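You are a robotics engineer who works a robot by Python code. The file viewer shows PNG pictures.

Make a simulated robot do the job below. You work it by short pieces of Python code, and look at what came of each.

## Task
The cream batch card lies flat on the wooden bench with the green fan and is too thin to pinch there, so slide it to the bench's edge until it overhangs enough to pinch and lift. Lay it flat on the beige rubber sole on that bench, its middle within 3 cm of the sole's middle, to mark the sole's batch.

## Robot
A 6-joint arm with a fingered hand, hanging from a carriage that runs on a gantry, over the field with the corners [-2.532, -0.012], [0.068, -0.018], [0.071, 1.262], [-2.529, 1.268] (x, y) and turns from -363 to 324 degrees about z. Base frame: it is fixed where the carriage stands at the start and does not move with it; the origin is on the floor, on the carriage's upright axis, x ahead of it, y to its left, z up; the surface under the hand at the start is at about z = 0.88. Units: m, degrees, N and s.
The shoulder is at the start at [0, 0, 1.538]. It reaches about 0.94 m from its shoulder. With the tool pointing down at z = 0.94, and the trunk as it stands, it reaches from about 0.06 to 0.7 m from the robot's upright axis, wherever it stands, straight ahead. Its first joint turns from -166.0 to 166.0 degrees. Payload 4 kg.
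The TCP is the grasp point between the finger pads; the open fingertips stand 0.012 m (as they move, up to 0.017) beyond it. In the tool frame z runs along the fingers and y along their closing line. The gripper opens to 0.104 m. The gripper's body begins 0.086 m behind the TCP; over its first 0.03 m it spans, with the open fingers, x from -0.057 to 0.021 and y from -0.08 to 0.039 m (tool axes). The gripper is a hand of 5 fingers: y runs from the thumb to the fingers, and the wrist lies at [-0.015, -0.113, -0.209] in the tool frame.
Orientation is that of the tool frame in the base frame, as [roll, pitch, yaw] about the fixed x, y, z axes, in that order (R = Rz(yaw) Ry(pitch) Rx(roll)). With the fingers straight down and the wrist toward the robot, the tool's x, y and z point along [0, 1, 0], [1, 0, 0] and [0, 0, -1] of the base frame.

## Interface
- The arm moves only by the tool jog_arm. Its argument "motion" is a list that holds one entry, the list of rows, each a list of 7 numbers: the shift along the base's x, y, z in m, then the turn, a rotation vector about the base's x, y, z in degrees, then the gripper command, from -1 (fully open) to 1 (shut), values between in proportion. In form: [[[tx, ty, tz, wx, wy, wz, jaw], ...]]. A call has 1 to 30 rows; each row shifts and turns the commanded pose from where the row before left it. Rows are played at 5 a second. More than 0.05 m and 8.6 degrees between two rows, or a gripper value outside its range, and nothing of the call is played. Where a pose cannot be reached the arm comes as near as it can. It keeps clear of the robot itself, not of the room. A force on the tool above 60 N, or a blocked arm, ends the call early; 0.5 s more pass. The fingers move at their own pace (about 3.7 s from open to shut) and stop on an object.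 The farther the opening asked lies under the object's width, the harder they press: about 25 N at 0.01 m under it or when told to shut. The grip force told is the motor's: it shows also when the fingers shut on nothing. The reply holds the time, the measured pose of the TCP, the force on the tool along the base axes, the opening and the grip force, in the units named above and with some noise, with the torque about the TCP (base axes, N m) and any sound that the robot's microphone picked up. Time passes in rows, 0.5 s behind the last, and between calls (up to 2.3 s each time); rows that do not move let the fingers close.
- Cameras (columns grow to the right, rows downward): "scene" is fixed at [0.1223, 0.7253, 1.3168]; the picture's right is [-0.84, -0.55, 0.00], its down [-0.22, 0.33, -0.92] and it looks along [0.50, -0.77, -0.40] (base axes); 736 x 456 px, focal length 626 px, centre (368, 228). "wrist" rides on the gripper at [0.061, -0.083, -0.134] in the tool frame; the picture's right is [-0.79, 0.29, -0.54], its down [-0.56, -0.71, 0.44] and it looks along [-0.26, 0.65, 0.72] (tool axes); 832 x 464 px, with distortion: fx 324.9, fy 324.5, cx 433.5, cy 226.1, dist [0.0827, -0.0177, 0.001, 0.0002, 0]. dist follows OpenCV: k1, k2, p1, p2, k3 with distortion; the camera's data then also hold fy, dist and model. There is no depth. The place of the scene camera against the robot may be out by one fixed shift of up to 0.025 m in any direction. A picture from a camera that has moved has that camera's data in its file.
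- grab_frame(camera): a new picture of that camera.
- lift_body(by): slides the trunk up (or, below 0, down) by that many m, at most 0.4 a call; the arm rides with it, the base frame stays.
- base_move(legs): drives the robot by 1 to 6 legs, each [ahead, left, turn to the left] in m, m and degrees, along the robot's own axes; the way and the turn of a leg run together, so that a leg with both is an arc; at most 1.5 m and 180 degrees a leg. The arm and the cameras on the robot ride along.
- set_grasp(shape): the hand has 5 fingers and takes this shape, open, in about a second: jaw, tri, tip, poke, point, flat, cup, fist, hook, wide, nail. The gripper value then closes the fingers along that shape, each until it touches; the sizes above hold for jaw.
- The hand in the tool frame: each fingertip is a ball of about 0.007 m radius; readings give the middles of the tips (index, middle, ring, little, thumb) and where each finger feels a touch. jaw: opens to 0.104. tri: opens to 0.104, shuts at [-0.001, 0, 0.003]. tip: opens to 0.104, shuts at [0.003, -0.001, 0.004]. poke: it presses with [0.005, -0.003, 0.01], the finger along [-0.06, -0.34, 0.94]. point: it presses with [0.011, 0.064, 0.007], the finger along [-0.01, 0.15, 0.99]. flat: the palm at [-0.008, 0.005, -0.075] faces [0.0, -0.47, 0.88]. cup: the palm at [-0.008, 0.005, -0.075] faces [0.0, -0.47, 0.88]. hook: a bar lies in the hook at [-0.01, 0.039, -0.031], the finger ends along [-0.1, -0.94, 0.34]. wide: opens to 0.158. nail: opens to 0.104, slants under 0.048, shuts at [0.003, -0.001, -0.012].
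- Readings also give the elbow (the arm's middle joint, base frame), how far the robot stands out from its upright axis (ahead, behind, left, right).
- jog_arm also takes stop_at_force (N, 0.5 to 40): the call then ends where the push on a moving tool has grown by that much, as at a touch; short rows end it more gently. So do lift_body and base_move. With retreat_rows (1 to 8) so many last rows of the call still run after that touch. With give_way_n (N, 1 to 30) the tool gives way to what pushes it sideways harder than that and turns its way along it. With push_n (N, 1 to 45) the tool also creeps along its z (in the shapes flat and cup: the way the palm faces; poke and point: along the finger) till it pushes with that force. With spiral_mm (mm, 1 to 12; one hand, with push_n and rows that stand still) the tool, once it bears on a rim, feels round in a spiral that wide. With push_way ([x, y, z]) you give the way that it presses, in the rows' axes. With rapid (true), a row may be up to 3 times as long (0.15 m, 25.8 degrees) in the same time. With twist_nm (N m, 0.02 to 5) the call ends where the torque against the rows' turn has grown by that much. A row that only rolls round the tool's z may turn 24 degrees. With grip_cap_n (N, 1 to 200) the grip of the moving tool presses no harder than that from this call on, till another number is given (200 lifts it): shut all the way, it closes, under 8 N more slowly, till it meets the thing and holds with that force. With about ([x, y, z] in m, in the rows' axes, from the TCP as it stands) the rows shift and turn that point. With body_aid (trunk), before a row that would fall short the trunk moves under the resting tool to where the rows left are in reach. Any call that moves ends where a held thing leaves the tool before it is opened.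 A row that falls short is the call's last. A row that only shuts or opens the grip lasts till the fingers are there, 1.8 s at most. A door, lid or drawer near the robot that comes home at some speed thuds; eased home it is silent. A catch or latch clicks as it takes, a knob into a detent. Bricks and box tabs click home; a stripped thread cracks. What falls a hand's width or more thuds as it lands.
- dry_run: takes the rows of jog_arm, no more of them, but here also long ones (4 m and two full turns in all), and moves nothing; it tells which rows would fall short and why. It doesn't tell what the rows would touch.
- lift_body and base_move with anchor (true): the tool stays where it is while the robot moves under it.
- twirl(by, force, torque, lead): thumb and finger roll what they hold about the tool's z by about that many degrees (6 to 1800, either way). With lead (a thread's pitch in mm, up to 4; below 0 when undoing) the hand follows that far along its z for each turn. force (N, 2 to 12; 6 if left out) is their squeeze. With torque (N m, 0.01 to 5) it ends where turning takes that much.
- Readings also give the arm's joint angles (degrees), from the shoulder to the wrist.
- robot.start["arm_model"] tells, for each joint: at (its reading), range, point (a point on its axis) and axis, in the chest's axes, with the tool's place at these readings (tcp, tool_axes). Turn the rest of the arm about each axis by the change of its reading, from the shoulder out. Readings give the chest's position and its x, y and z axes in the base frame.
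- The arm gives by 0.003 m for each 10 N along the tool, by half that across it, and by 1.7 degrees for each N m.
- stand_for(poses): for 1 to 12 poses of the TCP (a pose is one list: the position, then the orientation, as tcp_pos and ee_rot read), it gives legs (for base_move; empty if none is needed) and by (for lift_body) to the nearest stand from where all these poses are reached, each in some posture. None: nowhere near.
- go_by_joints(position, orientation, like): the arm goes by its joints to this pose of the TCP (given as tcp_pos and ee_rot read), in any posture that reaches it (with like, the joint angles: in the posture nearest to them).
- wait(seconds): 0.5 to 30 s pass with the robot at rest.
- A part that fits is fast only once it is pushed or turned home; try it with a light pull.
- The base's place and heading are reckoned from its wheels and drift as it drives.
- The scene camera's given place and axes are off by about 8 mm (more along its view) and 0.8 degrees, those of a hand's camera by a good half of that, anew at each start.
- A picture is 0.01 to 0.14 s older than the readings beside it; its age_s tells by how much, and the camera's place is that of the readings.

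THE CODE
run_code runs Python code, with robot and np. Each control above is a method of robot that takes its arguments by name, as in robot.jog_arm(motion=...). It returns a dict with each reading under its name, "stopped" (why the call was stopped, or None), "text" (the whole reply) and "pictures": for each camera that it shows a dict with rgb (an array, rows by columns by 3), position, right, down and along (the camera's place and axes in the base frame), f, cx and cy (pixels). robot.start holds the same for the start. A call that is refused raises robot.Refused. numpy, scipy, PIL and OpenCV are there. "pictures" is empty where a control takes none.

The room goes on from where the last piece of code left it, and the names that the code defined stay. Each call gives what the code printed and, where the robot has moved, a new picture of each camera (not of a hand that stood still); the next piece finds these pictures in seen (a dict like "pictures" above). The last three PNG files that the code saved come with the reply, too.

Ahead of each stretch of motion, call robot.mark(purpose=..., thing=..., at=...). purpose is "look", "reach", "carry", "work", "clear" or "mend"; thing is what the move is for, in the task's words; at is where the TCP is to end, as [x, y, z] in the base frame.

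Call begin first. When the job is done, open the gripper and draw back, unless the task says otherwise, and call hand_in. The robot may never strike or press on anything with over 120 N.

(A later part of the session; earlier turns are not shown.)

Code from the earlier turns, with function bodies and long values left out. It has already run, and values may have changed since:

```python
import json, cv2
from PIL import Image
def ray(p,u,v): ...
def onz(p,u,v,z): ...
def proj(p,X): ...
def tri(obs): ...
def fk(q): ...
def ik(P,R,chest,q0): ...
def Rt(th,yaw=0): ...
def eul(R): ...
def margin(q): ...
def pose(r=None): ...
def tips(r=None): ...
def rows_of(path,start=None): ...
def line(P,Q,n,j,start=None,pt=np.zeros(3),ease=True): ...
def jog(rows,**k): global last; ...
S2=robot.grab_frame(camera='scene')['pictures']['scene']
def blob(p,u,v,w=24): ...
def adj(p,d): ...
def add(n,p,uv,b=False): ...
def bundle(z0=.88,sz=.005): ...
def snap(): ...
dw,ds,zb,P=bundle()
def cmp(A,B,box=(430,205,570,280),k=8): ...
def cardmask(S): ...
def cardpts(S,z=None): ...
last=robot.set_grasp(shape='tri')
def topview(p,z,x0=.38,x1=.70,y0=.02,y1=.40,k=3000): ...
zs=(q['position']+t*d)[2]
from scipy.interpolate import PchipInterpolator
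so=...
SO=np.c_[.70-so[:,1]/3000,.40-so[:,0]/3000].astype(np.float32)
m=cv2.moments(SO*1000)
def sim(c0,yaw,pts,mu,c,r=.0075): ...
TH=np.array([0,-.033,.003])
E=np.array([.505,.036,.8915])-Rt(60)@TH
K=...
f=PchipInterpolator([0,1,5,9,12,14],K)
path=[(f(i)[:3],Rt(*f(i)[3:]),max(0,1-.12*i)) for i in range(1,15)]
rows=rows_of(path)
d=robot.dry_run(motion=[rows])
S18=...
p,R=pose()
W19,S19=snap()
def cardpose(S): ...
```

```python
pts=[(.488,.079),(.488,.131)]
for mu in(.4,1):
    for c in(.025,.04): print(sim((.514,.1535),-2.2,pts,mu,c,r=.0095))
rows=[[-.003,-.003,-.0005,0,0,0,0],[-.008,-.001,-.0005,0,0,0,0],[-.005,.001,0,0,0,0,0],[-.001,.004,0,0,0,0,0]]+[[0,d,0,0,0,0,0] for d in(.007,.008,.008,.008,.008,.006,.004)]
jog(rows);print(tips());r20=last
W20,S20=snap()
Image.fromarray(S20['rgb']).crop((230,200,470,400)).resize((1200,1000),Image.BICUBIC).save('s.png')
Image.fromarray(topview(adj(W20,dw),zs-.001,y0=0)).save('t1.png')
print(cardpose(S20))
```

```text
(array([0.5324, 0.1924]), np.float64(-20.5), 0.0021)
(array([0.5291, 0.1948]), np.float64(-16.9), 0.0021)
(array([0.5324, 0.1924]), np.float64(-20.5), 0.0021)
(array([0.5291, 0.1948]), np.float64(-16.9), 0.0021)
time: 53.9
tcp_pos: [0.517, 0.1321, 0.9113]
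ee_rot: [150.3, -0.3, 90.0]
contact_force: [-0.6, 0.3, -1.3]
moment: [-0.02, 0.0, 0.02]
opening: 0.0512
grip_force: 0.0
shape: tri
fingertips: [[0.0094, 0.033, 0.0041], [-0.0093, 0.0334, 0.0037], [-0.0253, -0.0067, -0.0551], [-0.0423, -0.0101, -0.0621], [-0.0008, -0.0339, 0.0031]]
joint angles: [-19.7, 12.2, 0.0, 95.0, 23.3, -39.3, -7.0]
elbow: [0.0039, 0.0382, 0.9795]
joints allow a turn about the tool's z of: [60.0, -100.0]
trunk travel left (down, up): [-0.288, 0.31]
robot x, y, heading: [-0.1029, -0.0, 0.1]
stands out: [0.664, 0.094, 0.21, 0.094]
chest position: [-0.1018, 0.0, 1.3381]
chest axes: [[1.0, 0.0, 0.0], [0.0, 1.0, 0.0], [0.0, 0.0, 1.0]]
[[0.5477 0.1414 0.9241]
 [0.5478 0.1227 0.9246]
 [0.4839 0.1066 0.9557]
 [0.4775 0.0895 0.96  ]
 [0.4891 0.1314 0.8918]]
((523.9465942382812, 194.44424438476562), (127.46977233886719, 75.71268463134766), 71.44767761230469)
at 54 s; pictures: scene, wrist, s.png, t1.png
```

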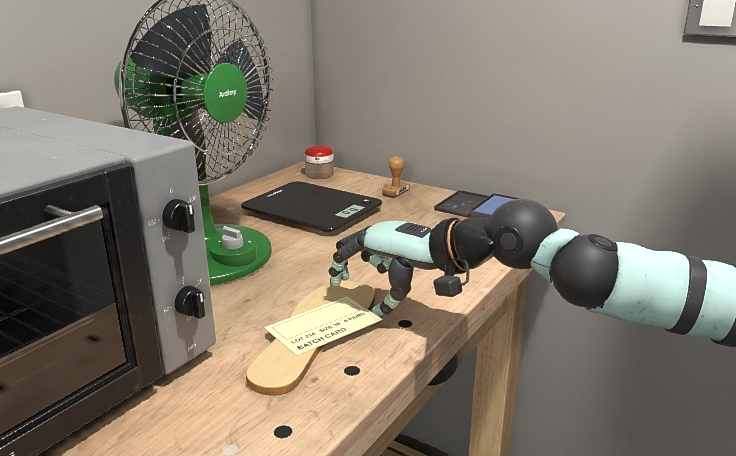

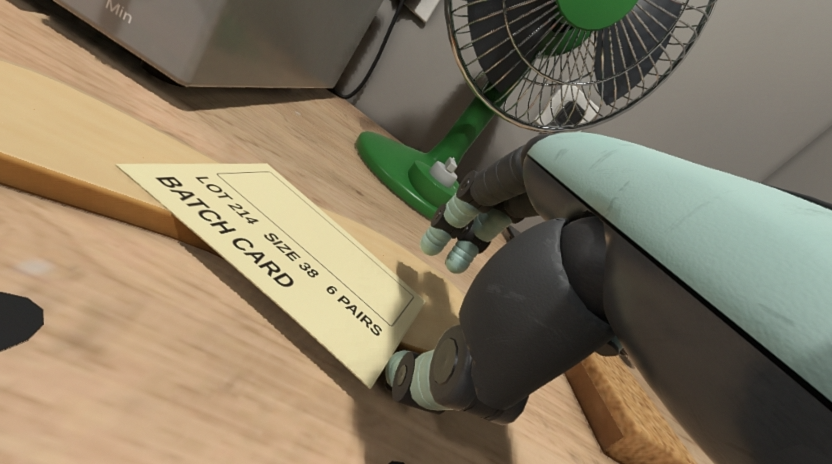

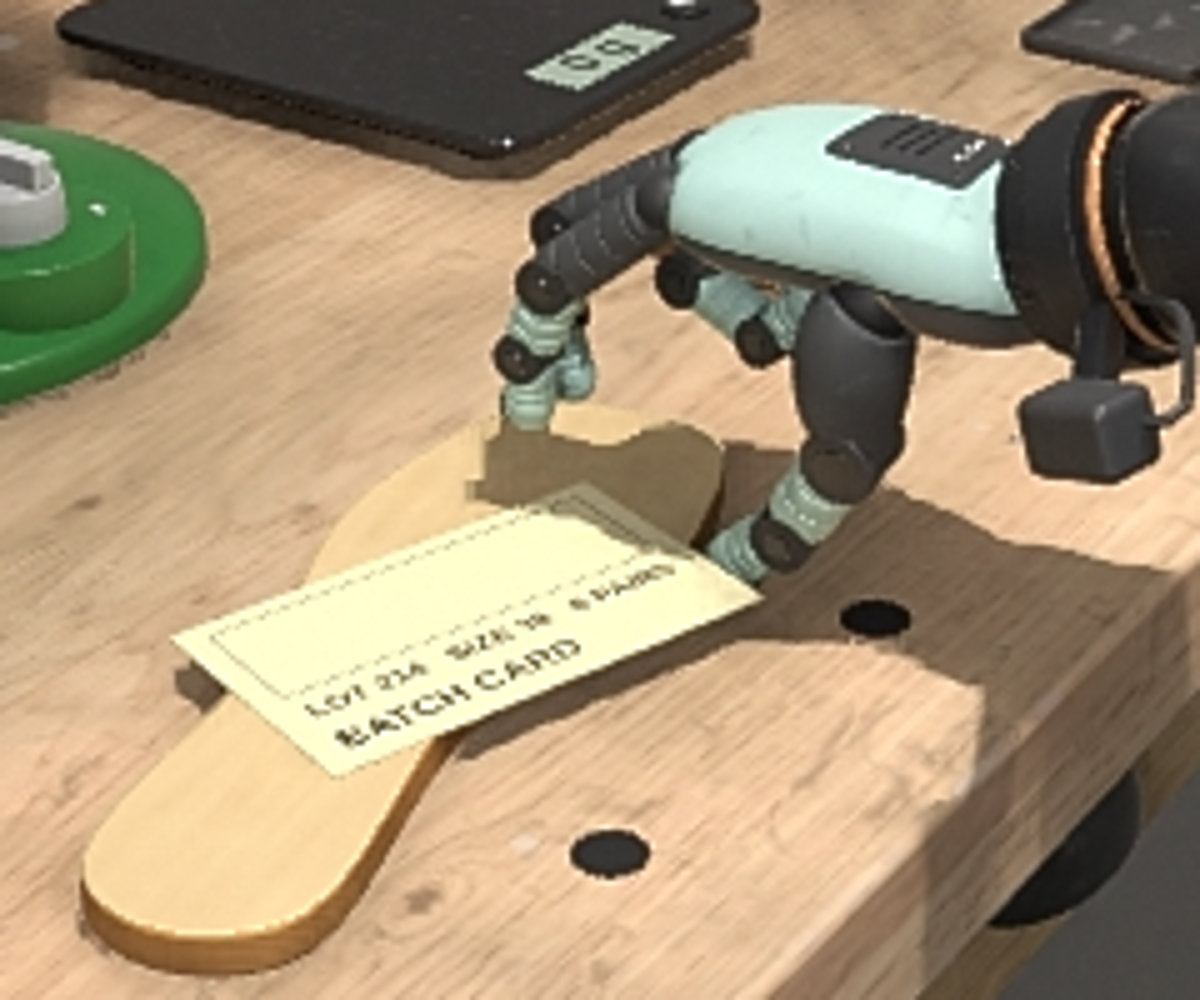

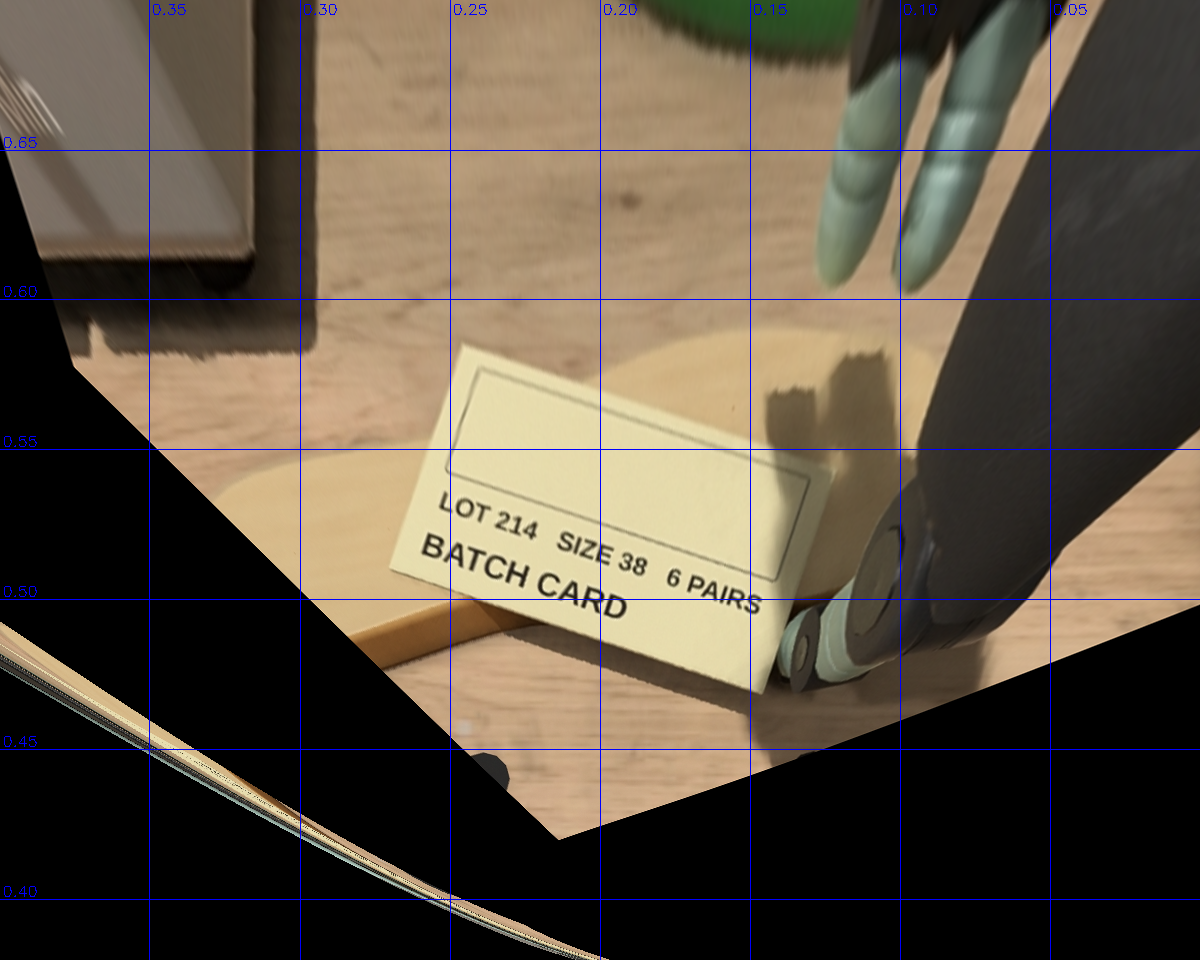

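```python
p,R=pose()
K=np.array([p,p+[-.001,-.004,0],p+[-.004,-.012,.008],p+[-.025,-.025,.06],p+[-.12,-.04,.135],p+[-.125,-.041,.138]])
f=PchipInterpolator([0,1,2,5,10,11],K)
path=[(f(i),R,max(-1,min(0,-.14*(i-3)))) for i in range(1,12)]
rows=rows_of(path);d=robot.dry_run(motion=[rows]);print(d['text'])
if d['text'].startswith('every'):
    robot.mark(purpose='clear',thing='cream batch card',at=list(map(float,K[-1])))
    jog(rows);W21,S21=snap()
    cp=cardpose(S21);print(cp,'mm to box centre',np.hypot(cp[0][0]-531.8,cp[0][1]-206.6),'to centroid',np.hypot(cp[0][0]-532.9,cp[0][1]-195.5))
    Image.fromarray(topview(adj(S21,ds),zs)).save('t1.png')
    Image.fromarray(np.clip(cv2.absdiff(S21['rgb'],S2['rgb']).astype(int)*3,0,255).astype(np.uint8)).save('diff.png')
```

```text
every row is in reach
fingertips at the last pose, as now bent (base frame): [[0.422, 0.1, 1.061], [0.422, 0.081, 1.061], [0.358, 0.064, 1.092], [0.352, 0.048, 1.097], [0.363, 0.091, 1.029]]
time: 56.5
tcp_pos: [0.3904, 0.0927, 1.0491]
ee_rot: [150.1, -0.3, 90.1]
contact_force: [0.0, 0.2, 0.1]
moment: [-0.01, -0.05, -0.01]
opening: 0.0987
grip_force: 0.1
shape: tri
fingertips: [[0.0102, 0.0543, 0.0036], [-0.0101, 0.0575, 0.0038], [-0.0253, -0.0067, -0.0551], [-0.0423, -0.0101, -0.0621], [-0.0006, -0.0576, 0.0032]]
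joint angles: [-29.0, 10.4, 0.0, 134.5, 72.4, -62.4, -57.7]
elbow: [-0.0117, 0.0502, 0.9749]
joints allow a turn about the tool's z of: [10.0, 0.0]
trunk travel left (down, up): [-0.288, 0.31]
robot x, y, heading: [-0.1029, -0.0, 0.1]
stands out: [0.553, 0.096, 0.199, 0.096]
chest position: [-0.1018, 0.0, 1.3381]
chest axes: [[1.0, 0.0, 0.0], [0.0, 1.0, 0.0], [0.0, 0.0, 1.0]]
((524.0574340820312, 194.41656494140625), (127.4753646850586, 75.96587371826172), 71.392822265625) mm to box centre 14.435491568390102 to centroid 8.908692583079302
at 56 s; pictures: scene, wrist, t1.png, diff.png
```

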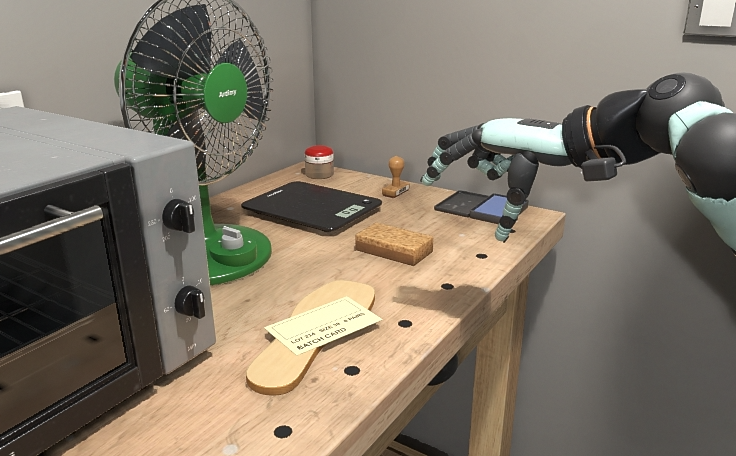

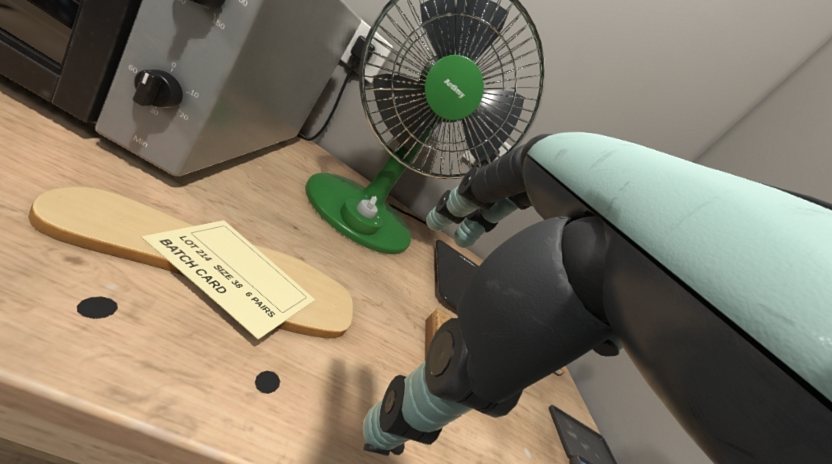

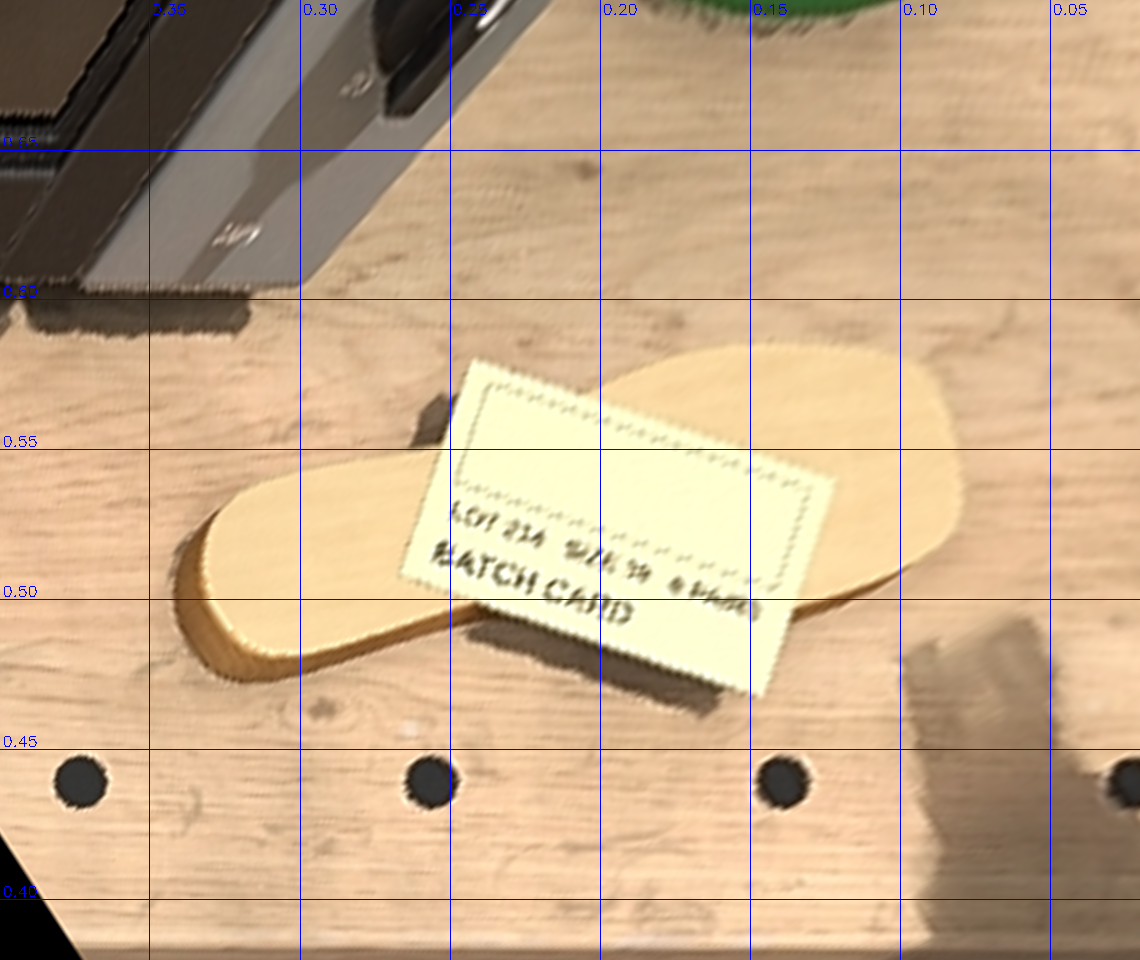

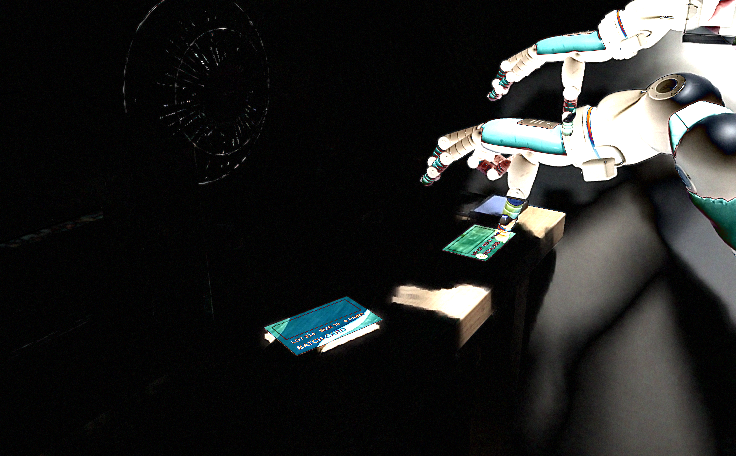

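Request:
hand_in()

```text
Handed in.
```

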